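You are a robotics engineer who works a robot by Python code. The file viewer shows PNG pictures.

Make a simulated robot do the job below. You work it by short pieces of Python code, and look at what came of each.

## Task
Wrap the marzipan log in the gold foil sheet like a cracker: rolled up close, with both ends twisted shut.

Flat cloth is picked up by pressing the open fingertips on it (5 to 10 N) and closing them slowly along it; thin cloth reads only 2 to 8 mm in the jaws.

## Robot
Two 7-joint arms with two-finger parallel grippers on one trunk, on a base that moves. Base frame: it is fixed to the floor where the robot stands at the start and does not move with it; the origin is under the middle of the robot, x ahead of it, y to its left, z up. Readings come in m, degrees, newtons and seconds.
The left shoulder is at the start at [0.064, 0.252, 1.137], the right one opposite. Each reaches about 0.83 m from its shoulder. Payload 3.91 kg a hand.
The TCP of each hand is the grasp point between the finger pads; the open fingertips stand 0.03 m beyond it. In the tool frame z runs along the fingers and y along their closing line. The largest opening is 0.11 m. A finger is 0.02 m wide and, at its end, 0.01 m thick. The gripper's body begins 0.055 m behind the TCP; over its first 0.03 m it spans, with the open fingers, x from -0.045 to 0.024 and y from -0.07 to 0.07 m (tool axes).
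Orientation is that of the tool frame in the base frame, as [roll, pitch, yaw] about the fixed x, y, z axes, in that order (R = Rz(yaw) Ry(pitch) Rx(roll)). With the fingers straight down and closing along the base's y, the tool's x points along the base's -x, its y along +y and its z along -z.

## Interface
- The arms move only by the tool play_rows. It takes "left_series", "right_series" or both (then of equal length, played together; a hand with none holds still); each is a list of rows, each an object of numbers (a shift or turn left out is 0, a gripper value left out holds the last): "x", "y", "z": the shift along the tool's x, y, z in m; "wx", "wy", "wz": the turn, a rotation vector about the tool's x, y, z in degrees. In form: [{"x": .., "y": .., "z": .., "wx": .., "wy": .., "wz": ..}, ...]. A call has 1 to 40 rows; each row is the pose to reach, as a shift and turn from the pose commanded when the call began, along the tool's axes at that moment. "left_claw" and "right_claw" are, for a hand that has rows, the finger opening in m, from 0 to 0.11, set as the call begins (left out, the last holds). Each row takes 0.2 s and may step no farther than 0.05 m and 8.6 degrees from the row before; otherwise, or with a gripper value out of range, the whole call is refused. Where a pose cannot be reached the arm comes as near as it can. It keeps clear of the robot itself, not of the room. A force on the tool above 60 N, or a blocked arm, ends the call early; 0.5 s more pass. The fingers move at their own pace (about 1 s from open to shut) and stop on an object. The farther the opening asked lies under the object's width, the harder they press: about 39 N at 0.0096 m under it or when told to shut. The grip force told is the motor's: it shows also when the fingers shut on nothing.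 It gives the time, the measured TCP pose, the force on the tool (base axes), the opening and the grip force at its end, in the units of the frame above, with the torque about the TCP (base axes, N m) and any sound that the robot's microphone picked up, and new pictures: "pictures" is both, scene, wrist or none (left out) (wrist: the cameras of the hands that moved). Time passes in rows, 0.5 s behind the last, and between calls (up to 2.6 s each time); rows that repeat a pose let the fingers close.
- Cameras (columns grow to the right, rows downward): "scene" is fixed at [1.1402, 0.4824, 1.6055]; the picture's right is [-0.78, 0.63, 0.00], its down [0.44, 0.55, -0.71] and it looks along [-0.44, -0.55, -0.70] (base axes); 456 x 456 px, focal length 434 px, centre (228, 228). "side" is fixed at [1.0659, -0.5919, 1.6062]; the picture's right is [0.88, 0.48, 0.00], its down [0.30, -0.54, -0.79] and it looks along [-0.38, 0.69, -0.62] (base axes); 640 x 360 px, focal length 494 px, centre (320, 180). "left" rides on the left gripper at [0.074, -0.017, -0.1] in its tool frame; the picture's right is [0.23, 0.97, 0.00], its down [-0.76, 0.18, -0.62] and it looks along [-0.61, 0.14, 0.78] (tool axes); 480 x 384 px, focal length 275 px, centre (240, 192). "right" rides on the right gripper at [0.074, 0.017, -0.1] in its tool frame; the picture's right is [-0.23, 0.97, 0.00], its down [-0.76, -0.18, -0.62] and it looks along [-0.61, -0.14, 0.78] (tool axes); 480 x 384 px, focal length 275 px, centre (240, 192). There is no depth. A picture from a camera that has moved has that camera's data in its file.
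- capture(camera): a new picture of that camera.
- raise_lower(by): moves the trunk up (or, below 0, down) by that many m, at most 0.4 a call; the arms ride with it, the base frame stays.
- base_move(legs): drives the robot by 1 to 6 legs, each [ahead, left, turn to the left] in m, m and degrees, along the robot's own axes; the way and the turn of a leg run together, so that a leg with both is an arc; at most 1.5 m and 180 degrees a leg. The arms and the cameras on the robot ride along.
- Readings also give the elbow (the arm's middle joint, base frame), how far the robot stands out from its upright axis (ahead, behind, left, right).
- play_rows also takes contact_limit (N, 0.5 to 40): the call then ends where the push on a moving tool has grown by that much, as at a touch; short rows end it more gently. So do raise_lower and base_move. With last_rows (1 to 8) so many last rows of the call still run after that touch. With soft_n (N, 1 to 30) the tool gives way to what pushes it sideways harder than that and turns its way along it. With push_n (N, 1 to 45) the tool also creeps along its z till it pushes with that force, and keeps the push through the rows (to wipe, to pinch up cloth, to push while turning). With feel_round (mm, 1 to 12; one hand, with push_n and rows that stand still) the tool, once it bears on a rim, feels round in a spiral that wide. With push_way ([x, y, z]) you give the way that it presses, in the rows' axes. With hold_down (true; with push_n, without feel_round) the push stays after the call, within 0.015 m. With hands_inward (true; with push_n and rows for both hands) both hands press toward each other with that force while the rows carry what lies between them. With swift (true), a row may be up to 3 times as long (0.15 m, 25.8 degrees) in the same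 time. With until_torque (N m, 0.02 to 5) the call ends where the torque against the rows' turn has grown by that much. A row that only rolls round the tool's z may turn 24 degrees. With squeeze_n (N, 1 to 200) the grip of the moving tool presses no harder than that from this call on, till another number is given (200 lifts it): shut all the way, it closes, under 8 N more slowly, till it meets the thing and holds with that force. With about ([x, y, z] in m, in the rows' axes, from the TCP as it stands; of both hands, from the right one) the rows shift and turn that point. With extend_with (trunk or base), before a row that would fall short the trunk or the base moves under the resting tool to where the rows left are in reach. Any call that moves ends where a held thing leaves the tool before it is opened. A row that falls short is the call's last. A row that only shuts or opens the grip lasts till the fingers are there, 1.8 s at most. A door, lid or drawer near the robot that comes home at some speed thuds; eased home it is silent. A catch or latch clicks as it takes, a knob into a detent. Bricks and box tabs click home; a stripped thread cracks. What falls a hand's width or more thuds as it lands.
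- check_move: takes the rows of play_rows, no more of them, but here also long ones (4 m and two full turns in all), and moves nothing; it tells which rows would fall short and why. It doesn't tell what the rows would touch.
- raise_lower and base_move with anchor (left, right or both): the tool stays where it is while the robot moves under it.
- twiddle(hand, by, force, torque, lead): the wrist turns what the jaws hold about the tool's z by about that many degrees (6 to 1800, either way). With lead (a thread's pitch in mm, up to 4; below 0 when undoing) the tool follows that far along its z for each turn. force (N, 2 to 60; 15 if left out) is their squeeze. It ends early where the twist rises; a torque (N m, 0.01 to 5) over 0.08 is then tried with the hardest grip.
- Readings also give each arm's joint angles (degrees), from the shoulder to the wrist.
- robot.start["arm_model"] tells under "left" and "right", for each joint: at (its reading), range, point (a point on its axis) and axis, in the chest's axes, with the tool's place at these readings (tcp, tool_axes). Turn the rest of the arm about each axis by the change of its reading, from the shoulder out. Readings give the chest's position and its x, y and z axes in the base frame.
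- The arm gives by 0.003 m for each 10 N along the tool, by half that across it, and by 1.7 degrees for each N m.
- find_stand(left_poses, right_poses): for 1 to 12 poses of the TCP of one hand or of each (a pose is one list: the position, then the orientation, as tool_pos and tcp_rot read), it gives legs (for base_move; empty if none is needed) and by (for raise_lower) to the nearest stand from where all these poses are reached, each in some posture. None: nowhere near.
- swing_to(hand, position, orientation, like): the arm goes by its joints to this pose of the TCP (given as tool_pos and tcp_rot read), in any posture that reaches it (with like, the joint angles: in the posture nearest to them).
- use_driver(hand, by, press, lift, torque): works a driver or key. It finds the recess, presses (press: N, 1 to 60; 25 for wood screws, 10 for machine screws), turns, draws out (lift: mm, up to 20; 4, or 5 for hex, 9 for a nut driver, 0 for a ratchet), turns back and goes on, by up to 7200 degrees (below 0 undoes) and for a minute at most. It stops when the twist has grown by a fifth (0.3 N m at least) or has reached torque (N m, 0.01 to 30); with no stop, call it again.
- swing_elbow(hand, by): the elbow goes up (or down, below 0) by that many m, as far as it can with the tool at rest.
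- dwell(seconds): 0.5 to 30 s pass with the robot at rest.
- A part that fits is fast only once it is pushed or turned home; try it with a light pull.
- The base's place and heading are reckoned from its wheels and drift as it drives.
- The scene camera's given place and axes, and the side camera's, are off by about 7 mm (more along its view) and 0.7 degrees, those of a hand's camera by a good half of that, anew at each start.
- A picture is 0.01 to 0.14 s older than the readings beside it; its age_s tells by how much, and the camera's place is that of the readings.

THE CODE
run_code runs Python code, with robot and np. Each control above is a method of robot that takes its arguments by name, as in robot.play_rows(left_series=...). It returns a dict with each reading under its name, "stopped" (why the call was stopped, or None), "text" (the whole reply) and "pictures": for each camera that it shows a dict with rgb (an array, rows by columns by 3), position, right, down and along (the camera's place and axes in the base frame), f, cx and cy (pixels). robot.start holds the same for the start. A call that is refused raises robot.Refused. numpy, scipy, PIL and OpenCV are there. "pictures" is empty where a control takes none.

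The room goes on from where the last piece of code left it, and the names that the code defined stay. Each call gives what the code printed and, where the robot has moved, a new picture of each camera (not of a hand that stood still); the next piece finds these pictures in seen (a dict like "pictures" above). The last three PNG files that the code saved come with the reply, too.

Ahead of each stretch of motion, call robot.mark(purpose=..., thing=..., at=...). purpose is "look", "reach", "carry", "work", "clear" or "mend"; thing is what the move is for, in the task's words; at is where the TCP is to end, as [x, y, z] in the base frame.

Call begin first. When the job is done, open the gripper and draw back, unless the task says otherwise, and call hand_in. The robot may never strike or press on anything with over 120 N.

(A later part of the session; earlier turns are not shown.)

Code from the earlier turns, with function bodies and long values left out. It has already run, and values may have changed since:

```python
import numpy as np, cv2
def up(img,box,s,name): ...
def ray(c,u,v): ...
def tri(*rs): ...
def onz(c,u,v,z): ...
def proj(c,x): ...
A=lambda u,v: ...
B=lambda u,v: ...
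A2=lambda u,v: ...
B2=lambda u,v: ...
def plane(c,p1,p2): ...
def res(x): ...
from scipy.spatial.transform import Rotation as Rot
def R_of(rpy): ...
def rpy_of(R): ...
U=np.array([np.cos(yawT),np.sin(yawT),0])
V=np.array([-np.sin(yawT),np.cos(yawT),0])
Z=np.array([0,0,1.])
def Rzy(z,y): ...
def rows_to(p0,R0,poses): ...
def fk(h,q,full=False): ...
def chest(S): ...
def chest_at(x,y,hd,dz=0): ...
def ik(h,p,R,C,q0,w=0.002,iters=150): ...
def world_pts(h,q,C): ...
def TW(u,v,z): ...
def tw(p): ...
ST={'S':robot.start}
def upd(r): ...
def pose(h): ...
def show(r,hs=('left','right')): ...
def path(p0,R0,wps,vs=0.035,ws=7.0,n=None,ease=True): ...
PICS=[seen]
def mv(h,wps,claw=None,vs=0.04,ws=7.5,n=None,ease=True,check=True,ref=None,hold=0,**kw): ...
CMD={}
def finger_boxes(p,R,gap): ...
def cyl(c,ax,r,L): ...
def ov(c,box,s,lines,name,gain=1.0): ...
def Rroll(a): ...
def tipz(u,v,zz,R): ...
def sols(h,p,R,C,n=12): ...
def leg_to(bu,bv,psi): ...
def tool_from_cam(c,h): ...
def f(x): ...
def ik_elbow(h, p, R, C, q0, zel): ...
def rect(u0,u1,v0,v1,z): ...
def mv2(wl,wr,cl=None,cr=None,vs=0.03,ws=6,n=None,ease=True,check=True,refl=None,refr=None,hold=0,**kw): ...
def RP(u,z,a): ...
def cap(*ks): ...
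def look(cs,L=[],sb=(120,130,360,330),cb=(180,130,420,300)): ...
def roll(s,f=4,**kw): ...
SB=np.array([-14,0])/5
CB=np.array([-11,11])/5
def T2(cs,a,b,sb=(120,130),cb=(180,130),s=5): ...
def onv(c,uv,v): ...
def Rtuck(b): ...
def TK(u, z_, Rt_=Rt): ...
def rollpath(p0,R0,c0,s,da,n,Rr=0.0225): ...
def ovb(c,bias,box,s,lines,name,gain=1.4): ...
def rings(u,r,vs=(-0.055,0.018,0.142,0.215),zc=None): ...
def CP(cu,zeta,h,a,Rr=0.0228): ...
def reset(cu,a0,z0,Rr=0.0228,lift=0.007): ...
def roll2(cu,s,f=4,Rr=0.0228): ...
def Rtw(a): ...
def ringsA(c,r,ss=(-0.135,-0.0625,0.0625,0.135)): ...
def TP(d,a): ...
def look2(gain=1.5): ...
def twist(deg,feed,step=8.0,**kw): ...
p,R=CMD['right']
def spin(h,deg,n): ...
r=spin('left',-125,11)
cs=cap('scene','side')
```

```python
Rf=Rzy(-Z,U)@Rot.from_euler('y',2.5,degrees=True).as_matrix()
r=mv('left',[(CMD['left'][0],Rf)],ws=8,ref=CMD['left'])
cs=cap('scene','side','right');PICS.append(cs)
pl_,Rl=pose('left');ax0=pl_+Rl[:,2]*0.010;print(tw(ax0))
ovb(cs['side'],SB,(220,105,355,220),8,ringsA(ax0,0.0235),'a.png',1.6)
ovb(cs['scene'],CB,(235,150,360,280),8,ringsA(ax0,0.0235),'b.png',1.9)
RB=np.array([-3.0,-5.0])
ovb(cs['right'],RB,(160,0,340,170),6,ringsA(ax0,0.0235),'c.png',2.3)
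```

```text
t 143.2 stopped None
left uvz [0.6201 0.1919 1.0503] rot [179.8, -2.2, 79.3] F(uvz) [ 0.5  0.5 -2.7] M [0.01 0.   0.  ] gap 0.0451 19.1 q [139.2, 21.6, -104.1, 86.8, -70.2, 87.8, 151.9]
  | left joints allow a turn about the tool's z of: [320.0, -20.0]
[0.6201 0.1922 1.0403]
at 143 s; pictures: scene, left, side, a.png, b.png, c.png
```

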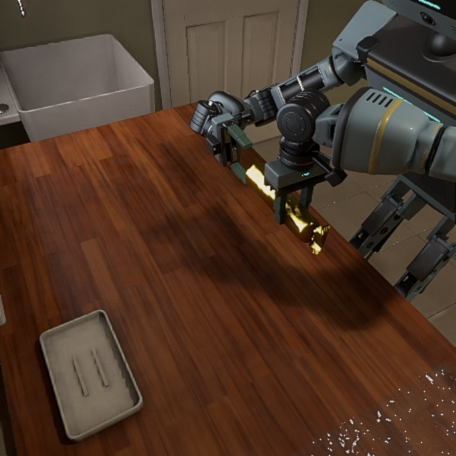

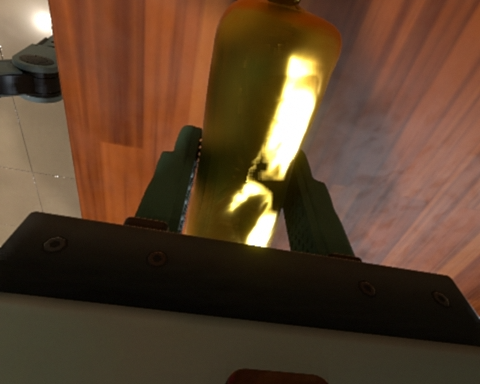

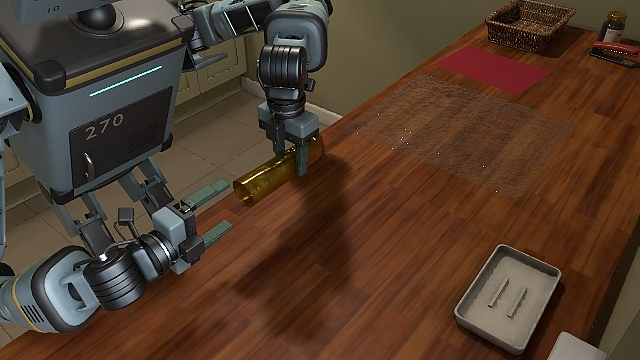

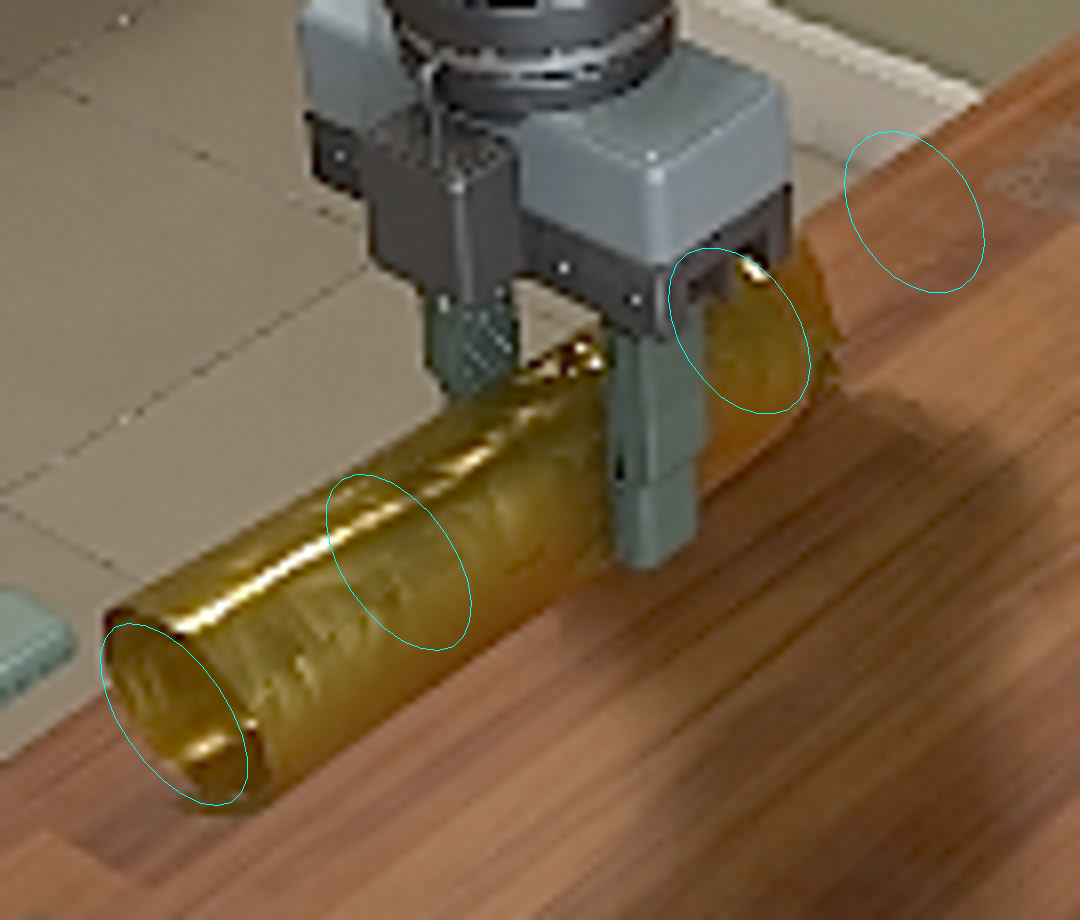

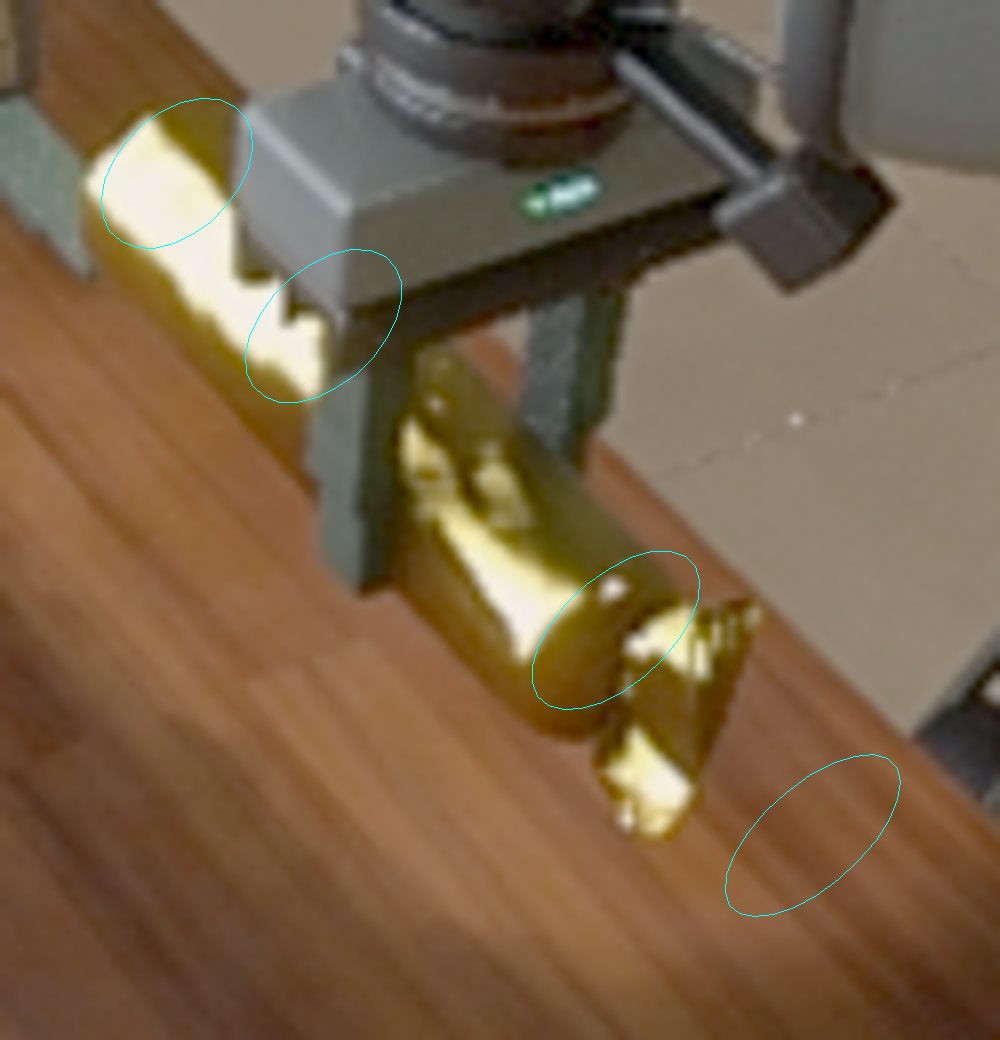

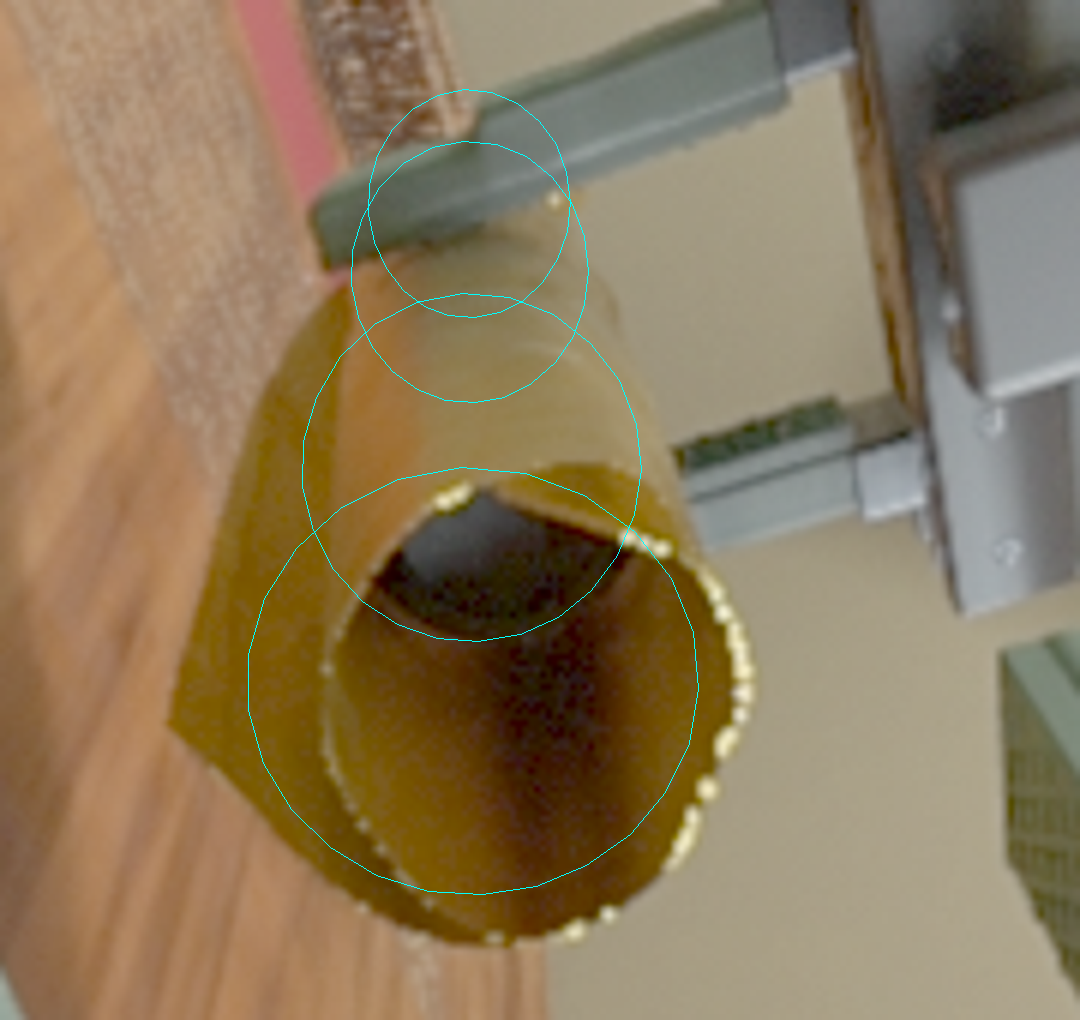

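```python
AX=TW(0.6208,0.192,1.0405)
Rf2=Rzy(-Z,U)@Rot.from_euler('y',4.5,degrees=True).as_matrix()
robot.mark(purpose='reach',thing='end of the gold foil sheet',at=list(map(float,TP(0.101,-85)[0])))
r=mv2([(CMD['left'][0],Rf2)],[TP(0.145,-85),TP(0.102,-85)],vs=0.015,refl=CMD['left'],refr=pose('right'))
robot.mark(purpose='work',thing='end of the gold foil sheet',at=list(map(float,TP(0.099,-85)[0])))
r=mv('right',[TP(0.100,-85)],n=2,ease=False,ref=CMD['right'],claw=0.0,squeeze_n=25,check=False);show(r,('left',))
cs=look2()
```

```text
t 145.6 stopped None
left uvz [0.6202 0.1924 1.0501] rot [179.9, -4.3, 79.1] F(uvz) [ 0.   0.3 -2.1] M [-0.04  0.03 -0.01] gap 0.0451 18.7 q [139.3, 20.2, -104.8, 85.9, -70.6, 89.1, 152.0]
right uvz [0.6218 0.06   1.0415] rot [90.1, -4.7, 169.2] F(uvz) [ 0.4 -0.  -0.2] M [ 0.03  0.02 -0.02] gap 0.0903 0.0 q [71.5, 27.6, -38.0, 94.0, -58.8, 54.9, -146.2]
  | left joints allow a turn about the tool's z of: [320.0, -20.0]
  | right joints allow a turn about the tool's z of: [360.0, -30.0]
t 149.5 stopped None
right uvz [0.621  0.0609 1.0405] rot [89.8, -4.9, 169.3] F(uvz) [0.3 1.8 0.3] M [-0.02  0.01 -0.02] gap 0.0018 23.5 q [71.2, 27.3, -37.9, 93.9, -58.8, 54.8, -146.5]
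  | right joints allow a turn about the tool's z of: [360.0, -30.0]
t 149.5 stopped None
left uvz [0.6201 0.1921 1.0501] rot [179.9, -4.3, 79.1] F(uvz) [-0.4 -2.  -3. ] M [-0.01 -0.   -0.02] gap 0.0451 19.2 q [139.3, 20.1, -104.8, 85.9, -70.6, 89.1, 152.0]
  | right joints allow a turn about the tool's z of: [360.0, -30.0]
at 150 s; pictures: scene, right, side, a.png, b.png, c.png
```

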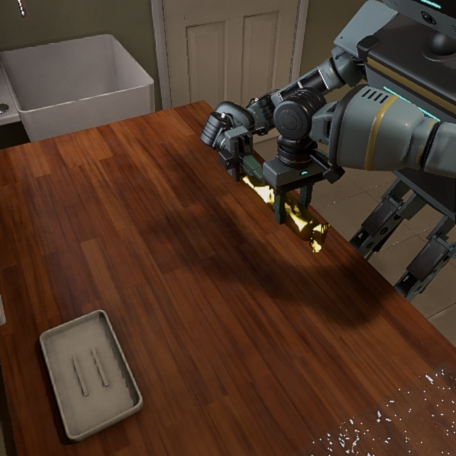

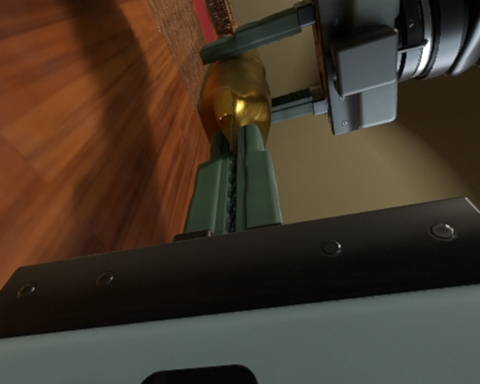

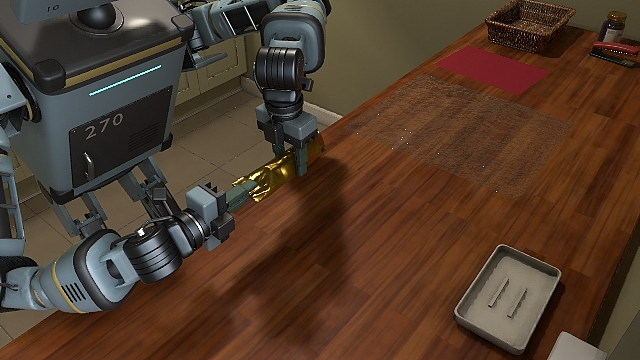

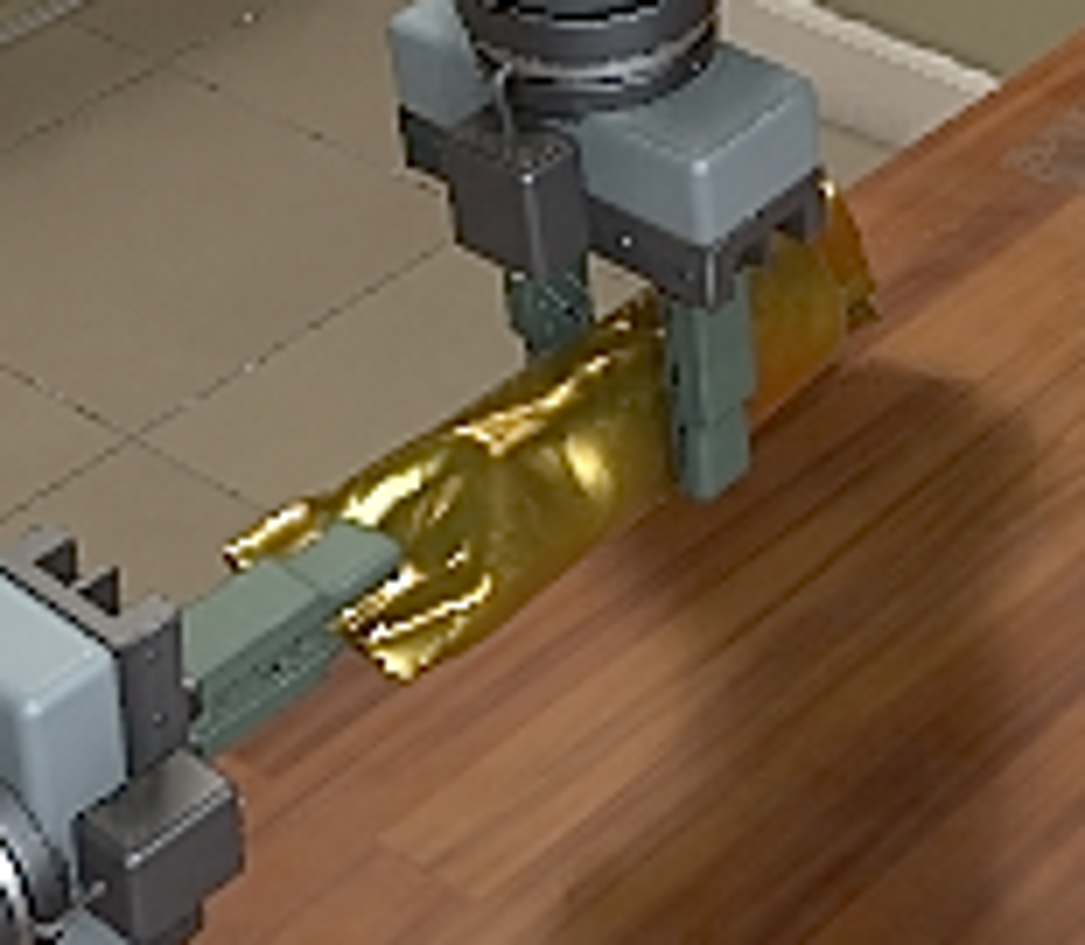

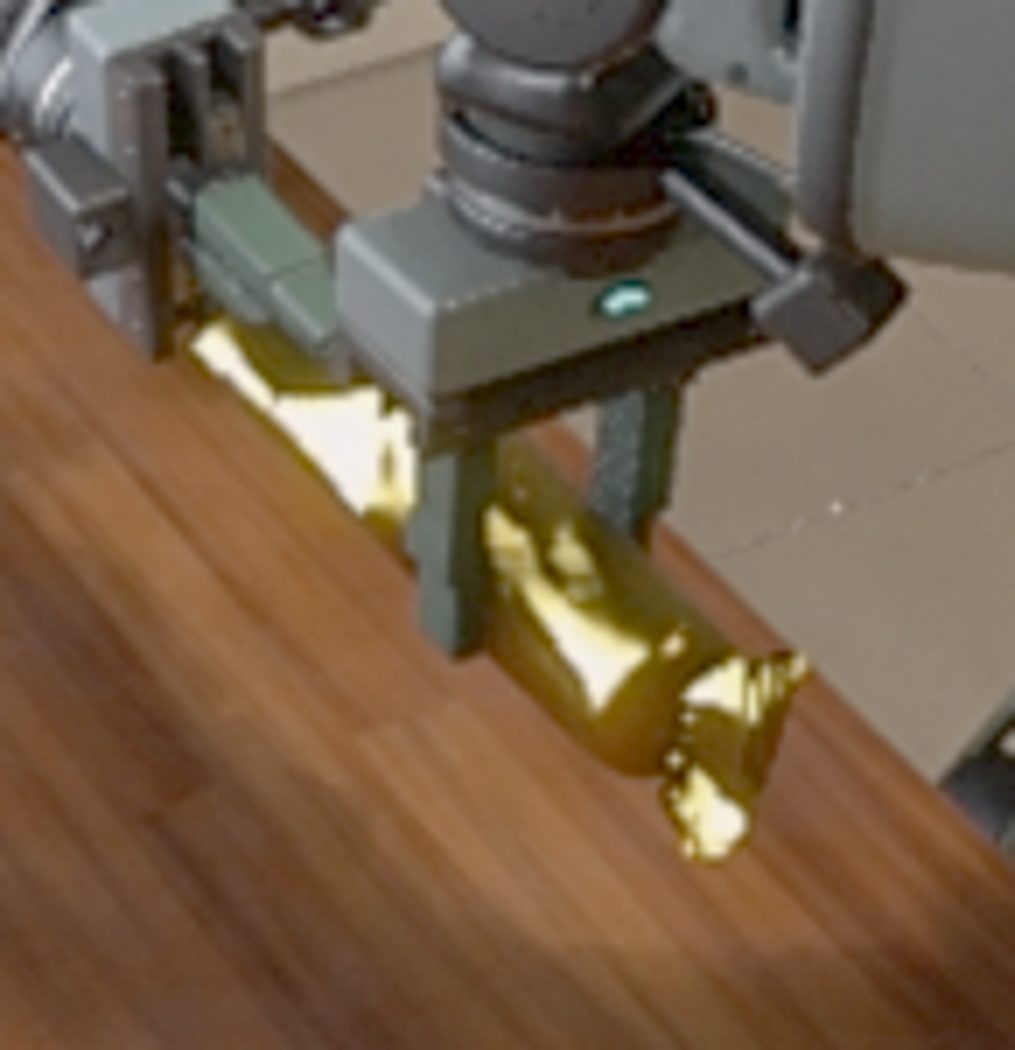

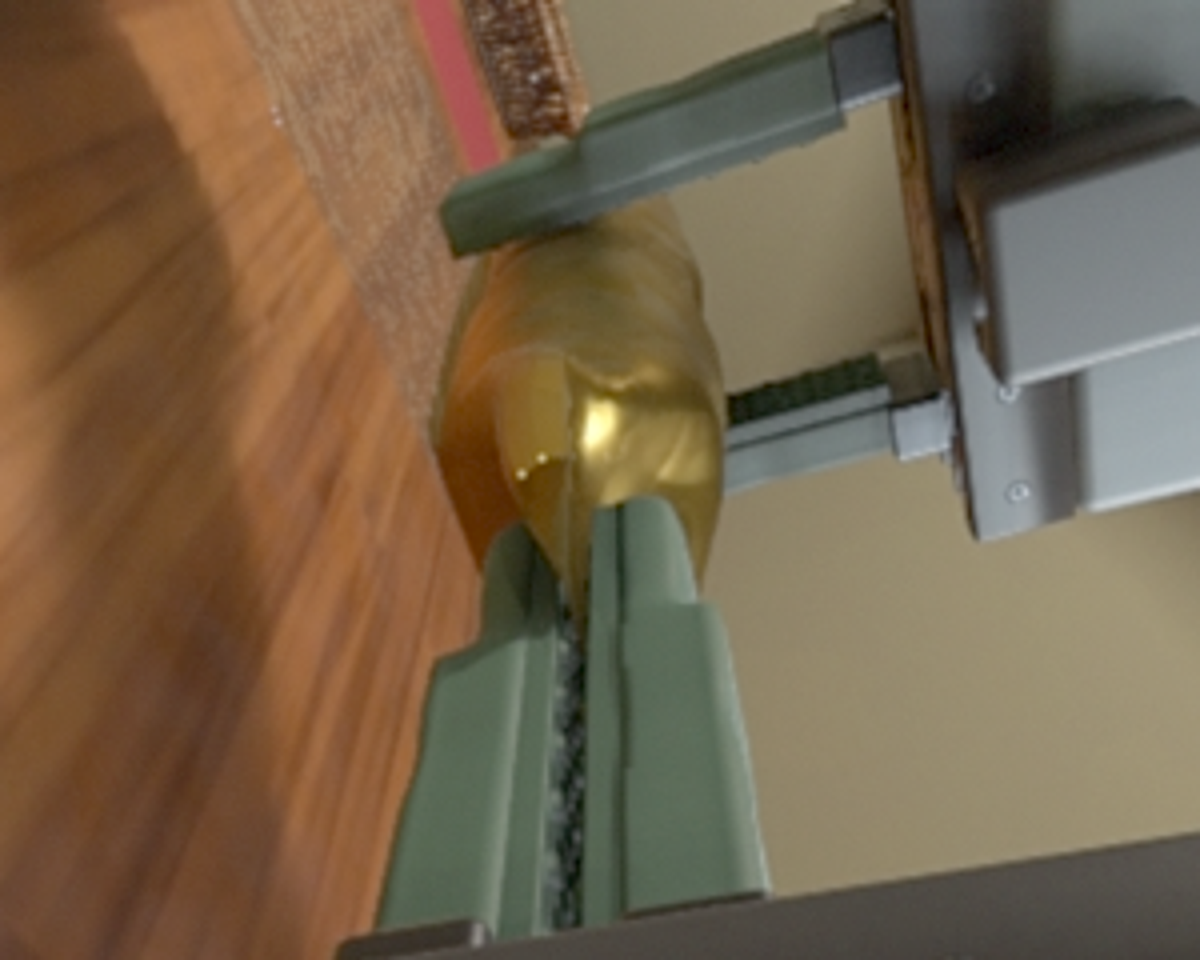

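```python
r=twist(230,0.0125,contact_limit=9)
print(tw(np.array(ST['S']['right_elbow'])))
cs=look2()
```

```text
t 158.6 stopped None
left uvz [0.6202 0.1888 1.051 ] rot [-179.9, -4.0, 79.2] F(uvz) [ 0.8 -7.8 -3.2] M [-0.11  0.1   0.01] gap 0.0451 19.3 q [139.2, 20.1, -104.6, 85.8, -70.3, 88.9, 152.0]
right uvz [0.6207 0.0763 1.0414] rot [-89.6, 54.6, -10.3] F(uvz) [-1.1  8.   0.5] M [-0.02 -0.11  0.  ] gap 0.0018 23.7 q [102.5, 39.3, -86.5, 93.6, -4.3, 36.1, 46.2]
  | right joints allow a turn about the tool's z of: [170.0, -260.0]
[ 0.4188 -0.3469  1.0701]
at 159 s; pictures: scene, right, side, a.png, b.png, c.png
```

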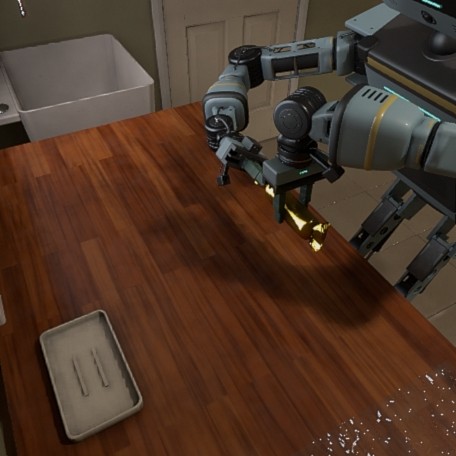

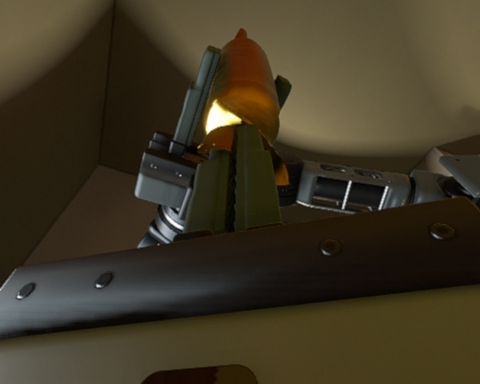

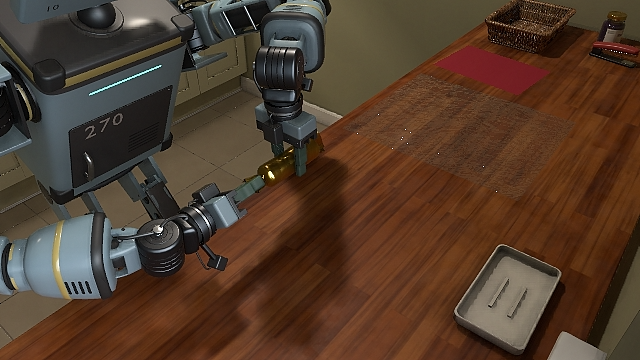

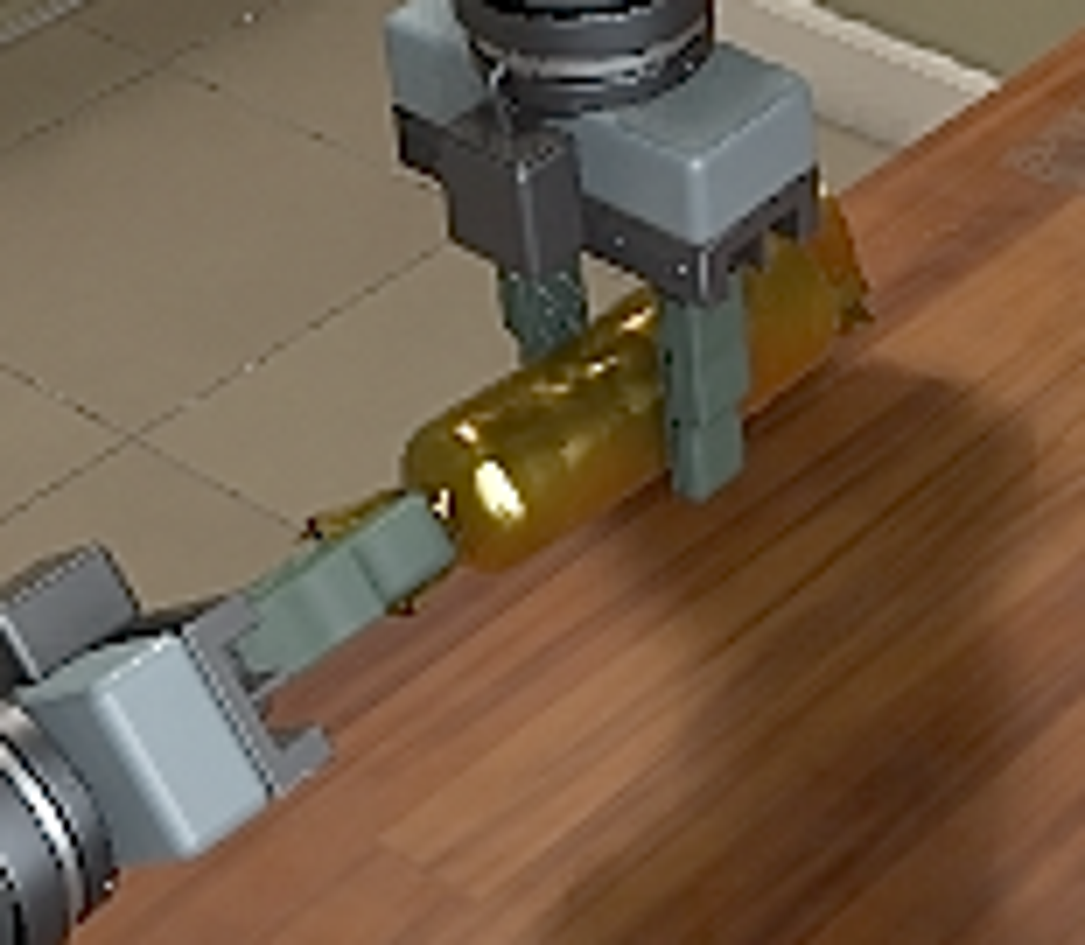

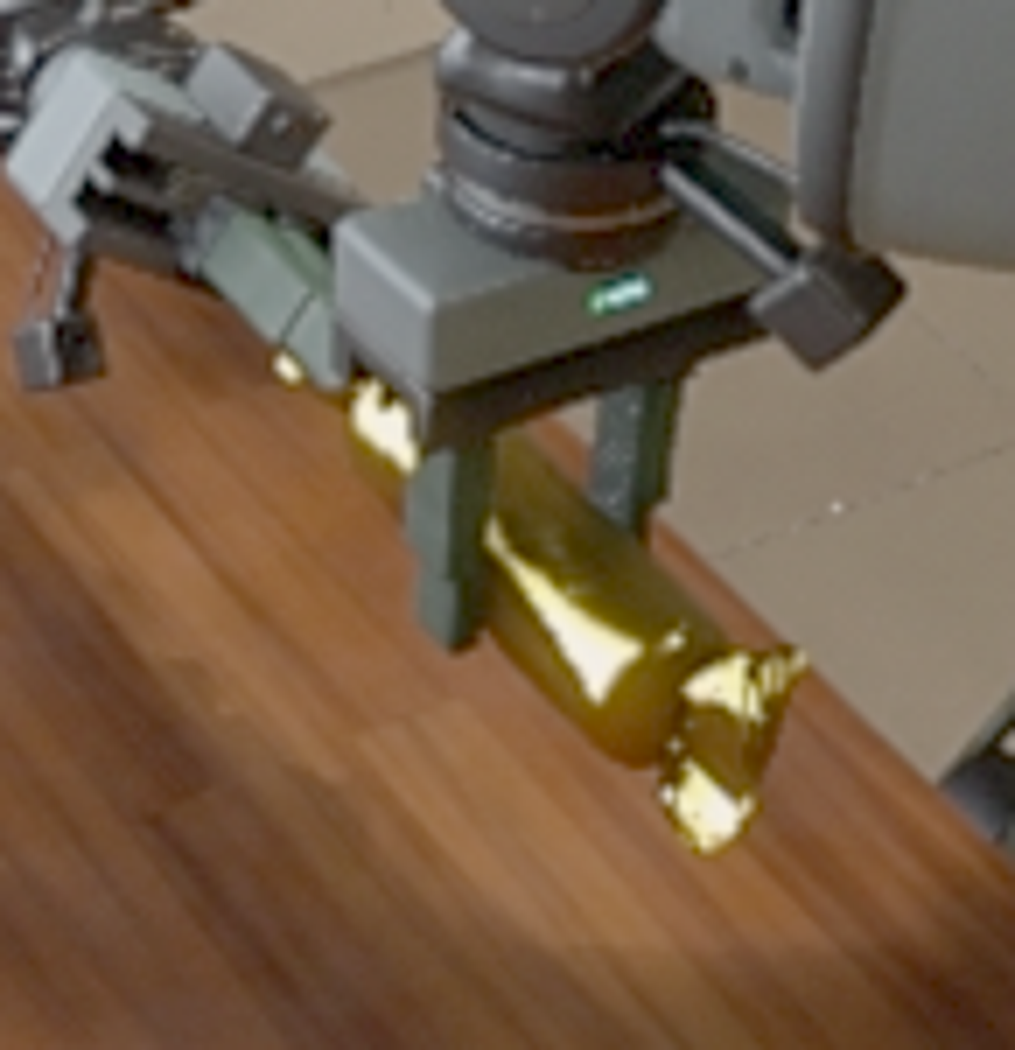

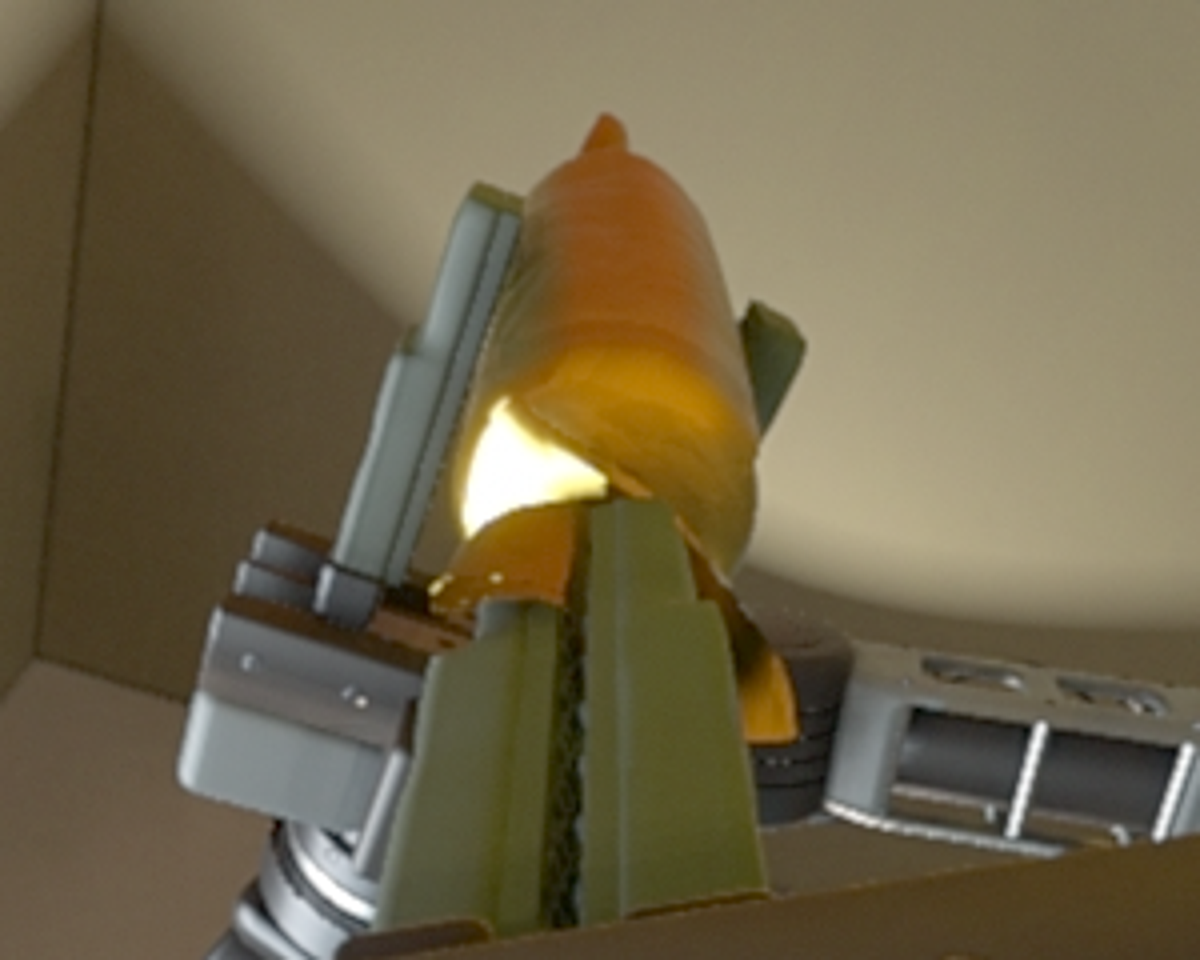

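```python
r=twist(150,0.0075,contact_limit=7)
print(tw(np.array(ST['S']['right_elbow'])))
cs=look2()
```

```text
t 164.5 stopped None
left uvz [0.621  0.1899 1.0513] rot [-179.8, -4.1, 79.3] F(uvz) [ 0.9 -4.  -1.4] M [-0.08  0.18  0.13] gap 0.0451 19.6 q [139.2, 20.2, -104.7, 85.7, -70.3, 89.1, 152.0]
right uvz [0.6201 0.0828 1.0399] rot [89.8, -24.6, 169.4] F(uvz) [-0.8  4.8  0.3] M [-0.04 -0.23  0.02] gap 0.0017 23.2 q [125.7, 34.2, -120.2, 93.4, 38.7, 41.8, 164.7]
  | right joints allow a turn about the tool's z of: [20.0, -360.0]
[ 0.4382 -0.3224  1.1681]
at 165 s; pictures: scene, right, side, a.png, b.png, c.png
```

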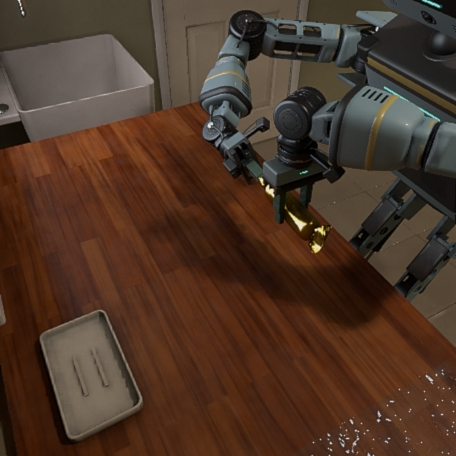

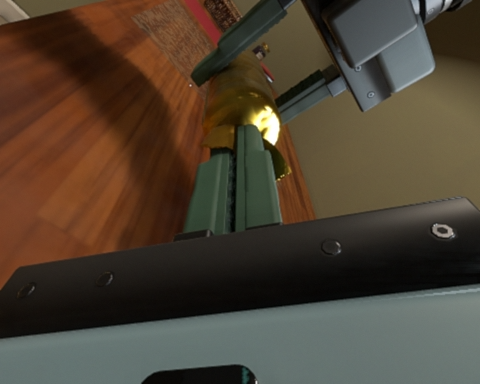

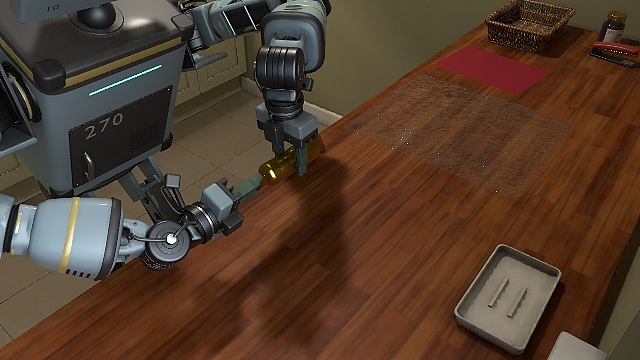

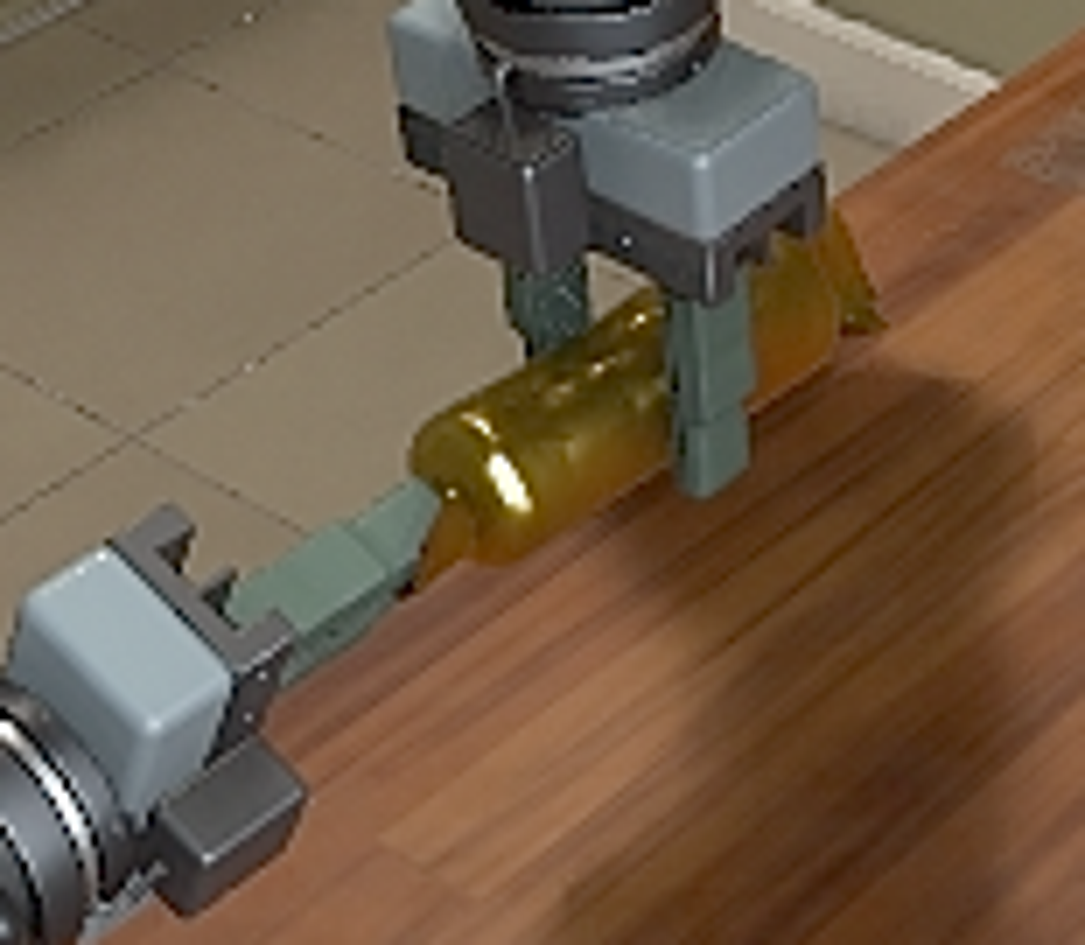

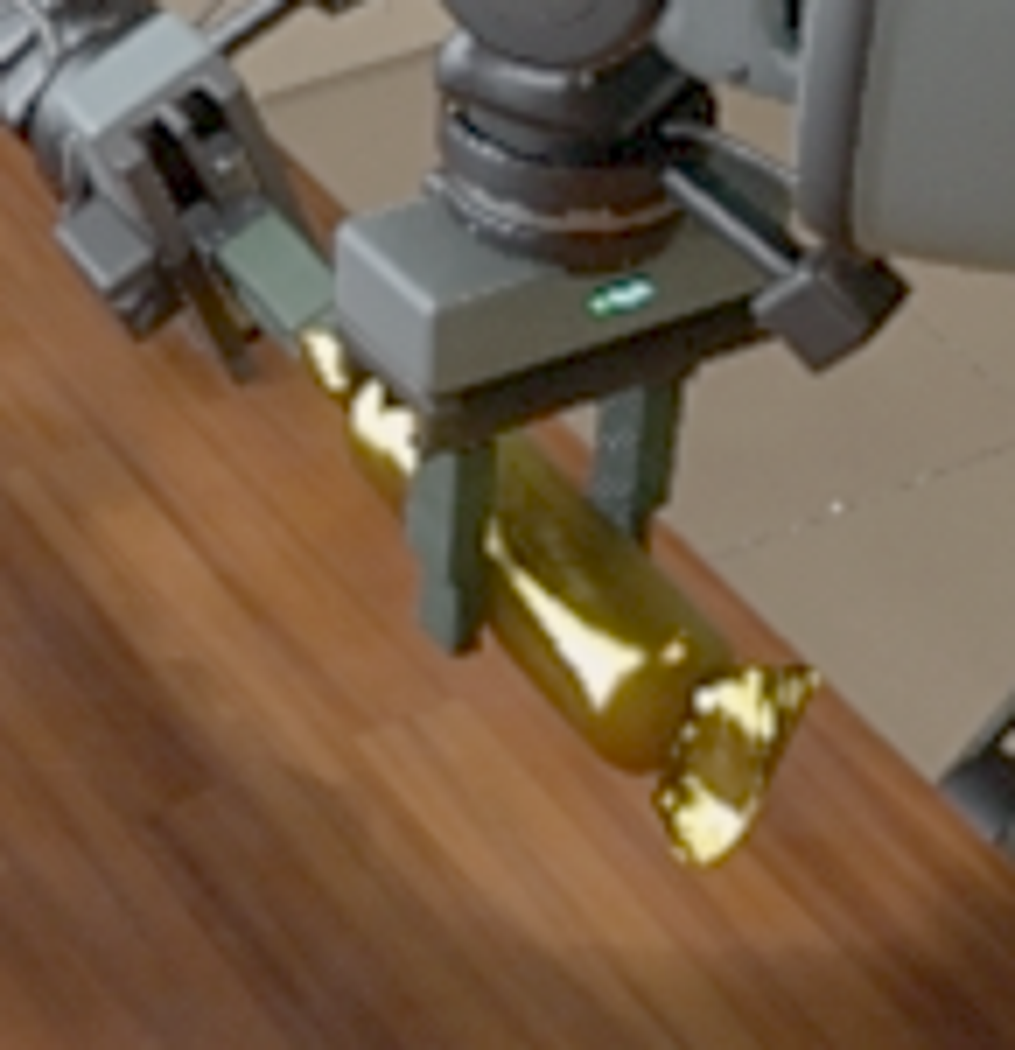

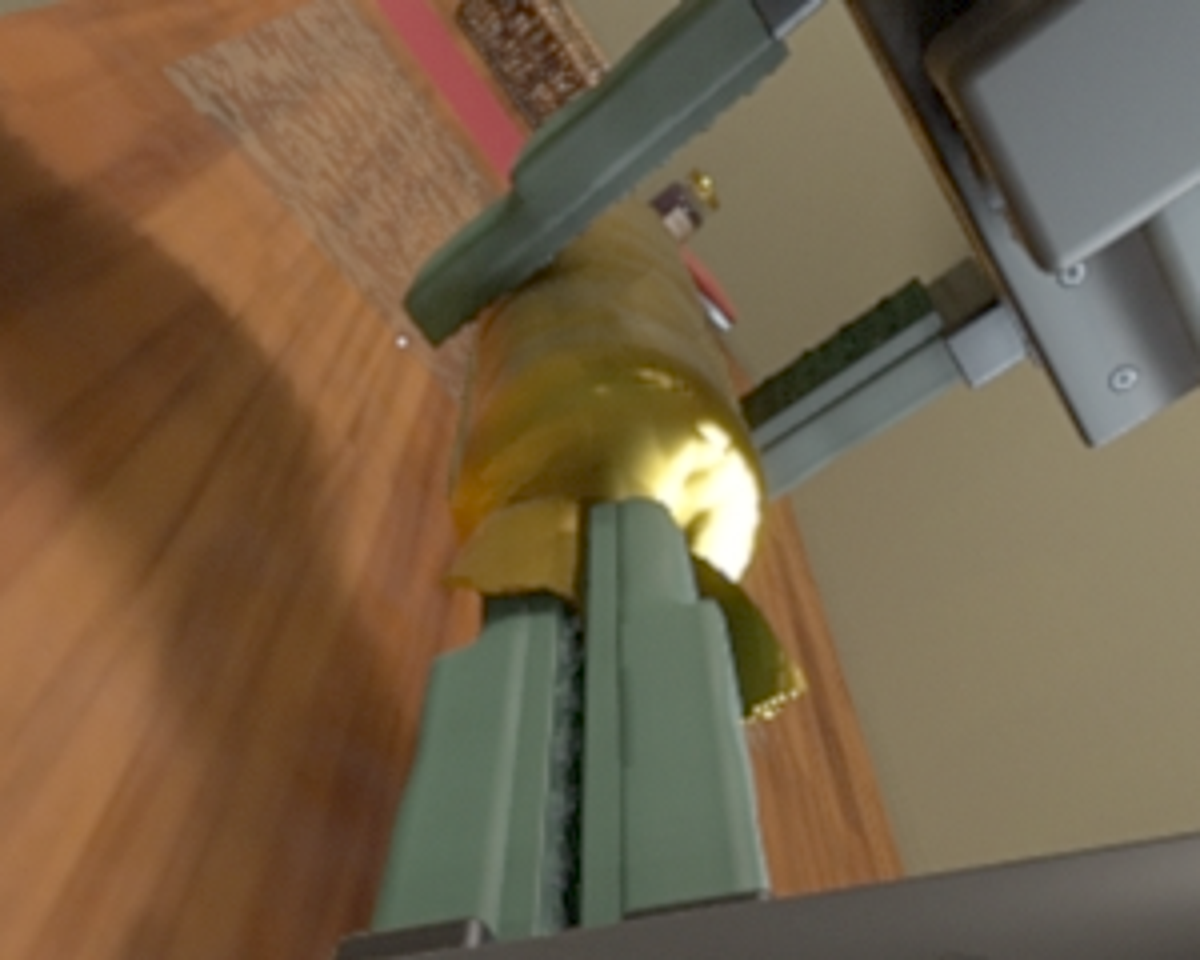

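```python
robot.mark(purpose='clear',thing='end of the gold foil sheet',at=list(map(float,TP(0.16,295)[0])))
p,R=CMD['right']
r=mv('right',[(p+V*0.0015,R)],n=2,ease=False,ref=CMD['right'],claw=0.09,check=False)
c0=cap('right')['right'];ov(c0,(90,0,390,240),4,[],'c.png',1.6)
r=mv('right',[(TP(0.16,295)[0],R)],vs=0.02,ref=CMD['right'])
cs=cap('scene','side','right');PICS.append(cs)
ov(cs['side'],(200,105,355,240),7,[],'a.png',1.5);ov(cs['right'],(150,0,350,170),6,[],'b.png',1.7)
```

```text
t 171.7 stopped None
right uvz [0.6204 0.0826 1.0411] rot [89.8, -24.5, 169.7] F(uvz) [-3.5  5.1 -0.8] M [-0.06 -0.15  0.12] gap 0.0125 0.1 q [125.4, 34.1, -119.7, 93.4, 38.2, 41.7, 164.8]
  | right joints allow a turn about the tool's z of: [20.0, -360.0]
t 174.2 stopped None
right uvz [0.623  0.0009 1.0394] rot [90.1, -24.9, 169.3] F(uvz) [-0.3 -0.2  0.3] M [ 0.01  0.01 -0.01] gap 0.0902 0.1 q [128.5, 43.4, -124.5, 93.8, 32.4, 50.0, 169.2]
  | right joints allow a turn about the tool's z of: [10.0, -360.0]
at 174 s; pictures: scene, right, side, c.png, a.png, b.png
```

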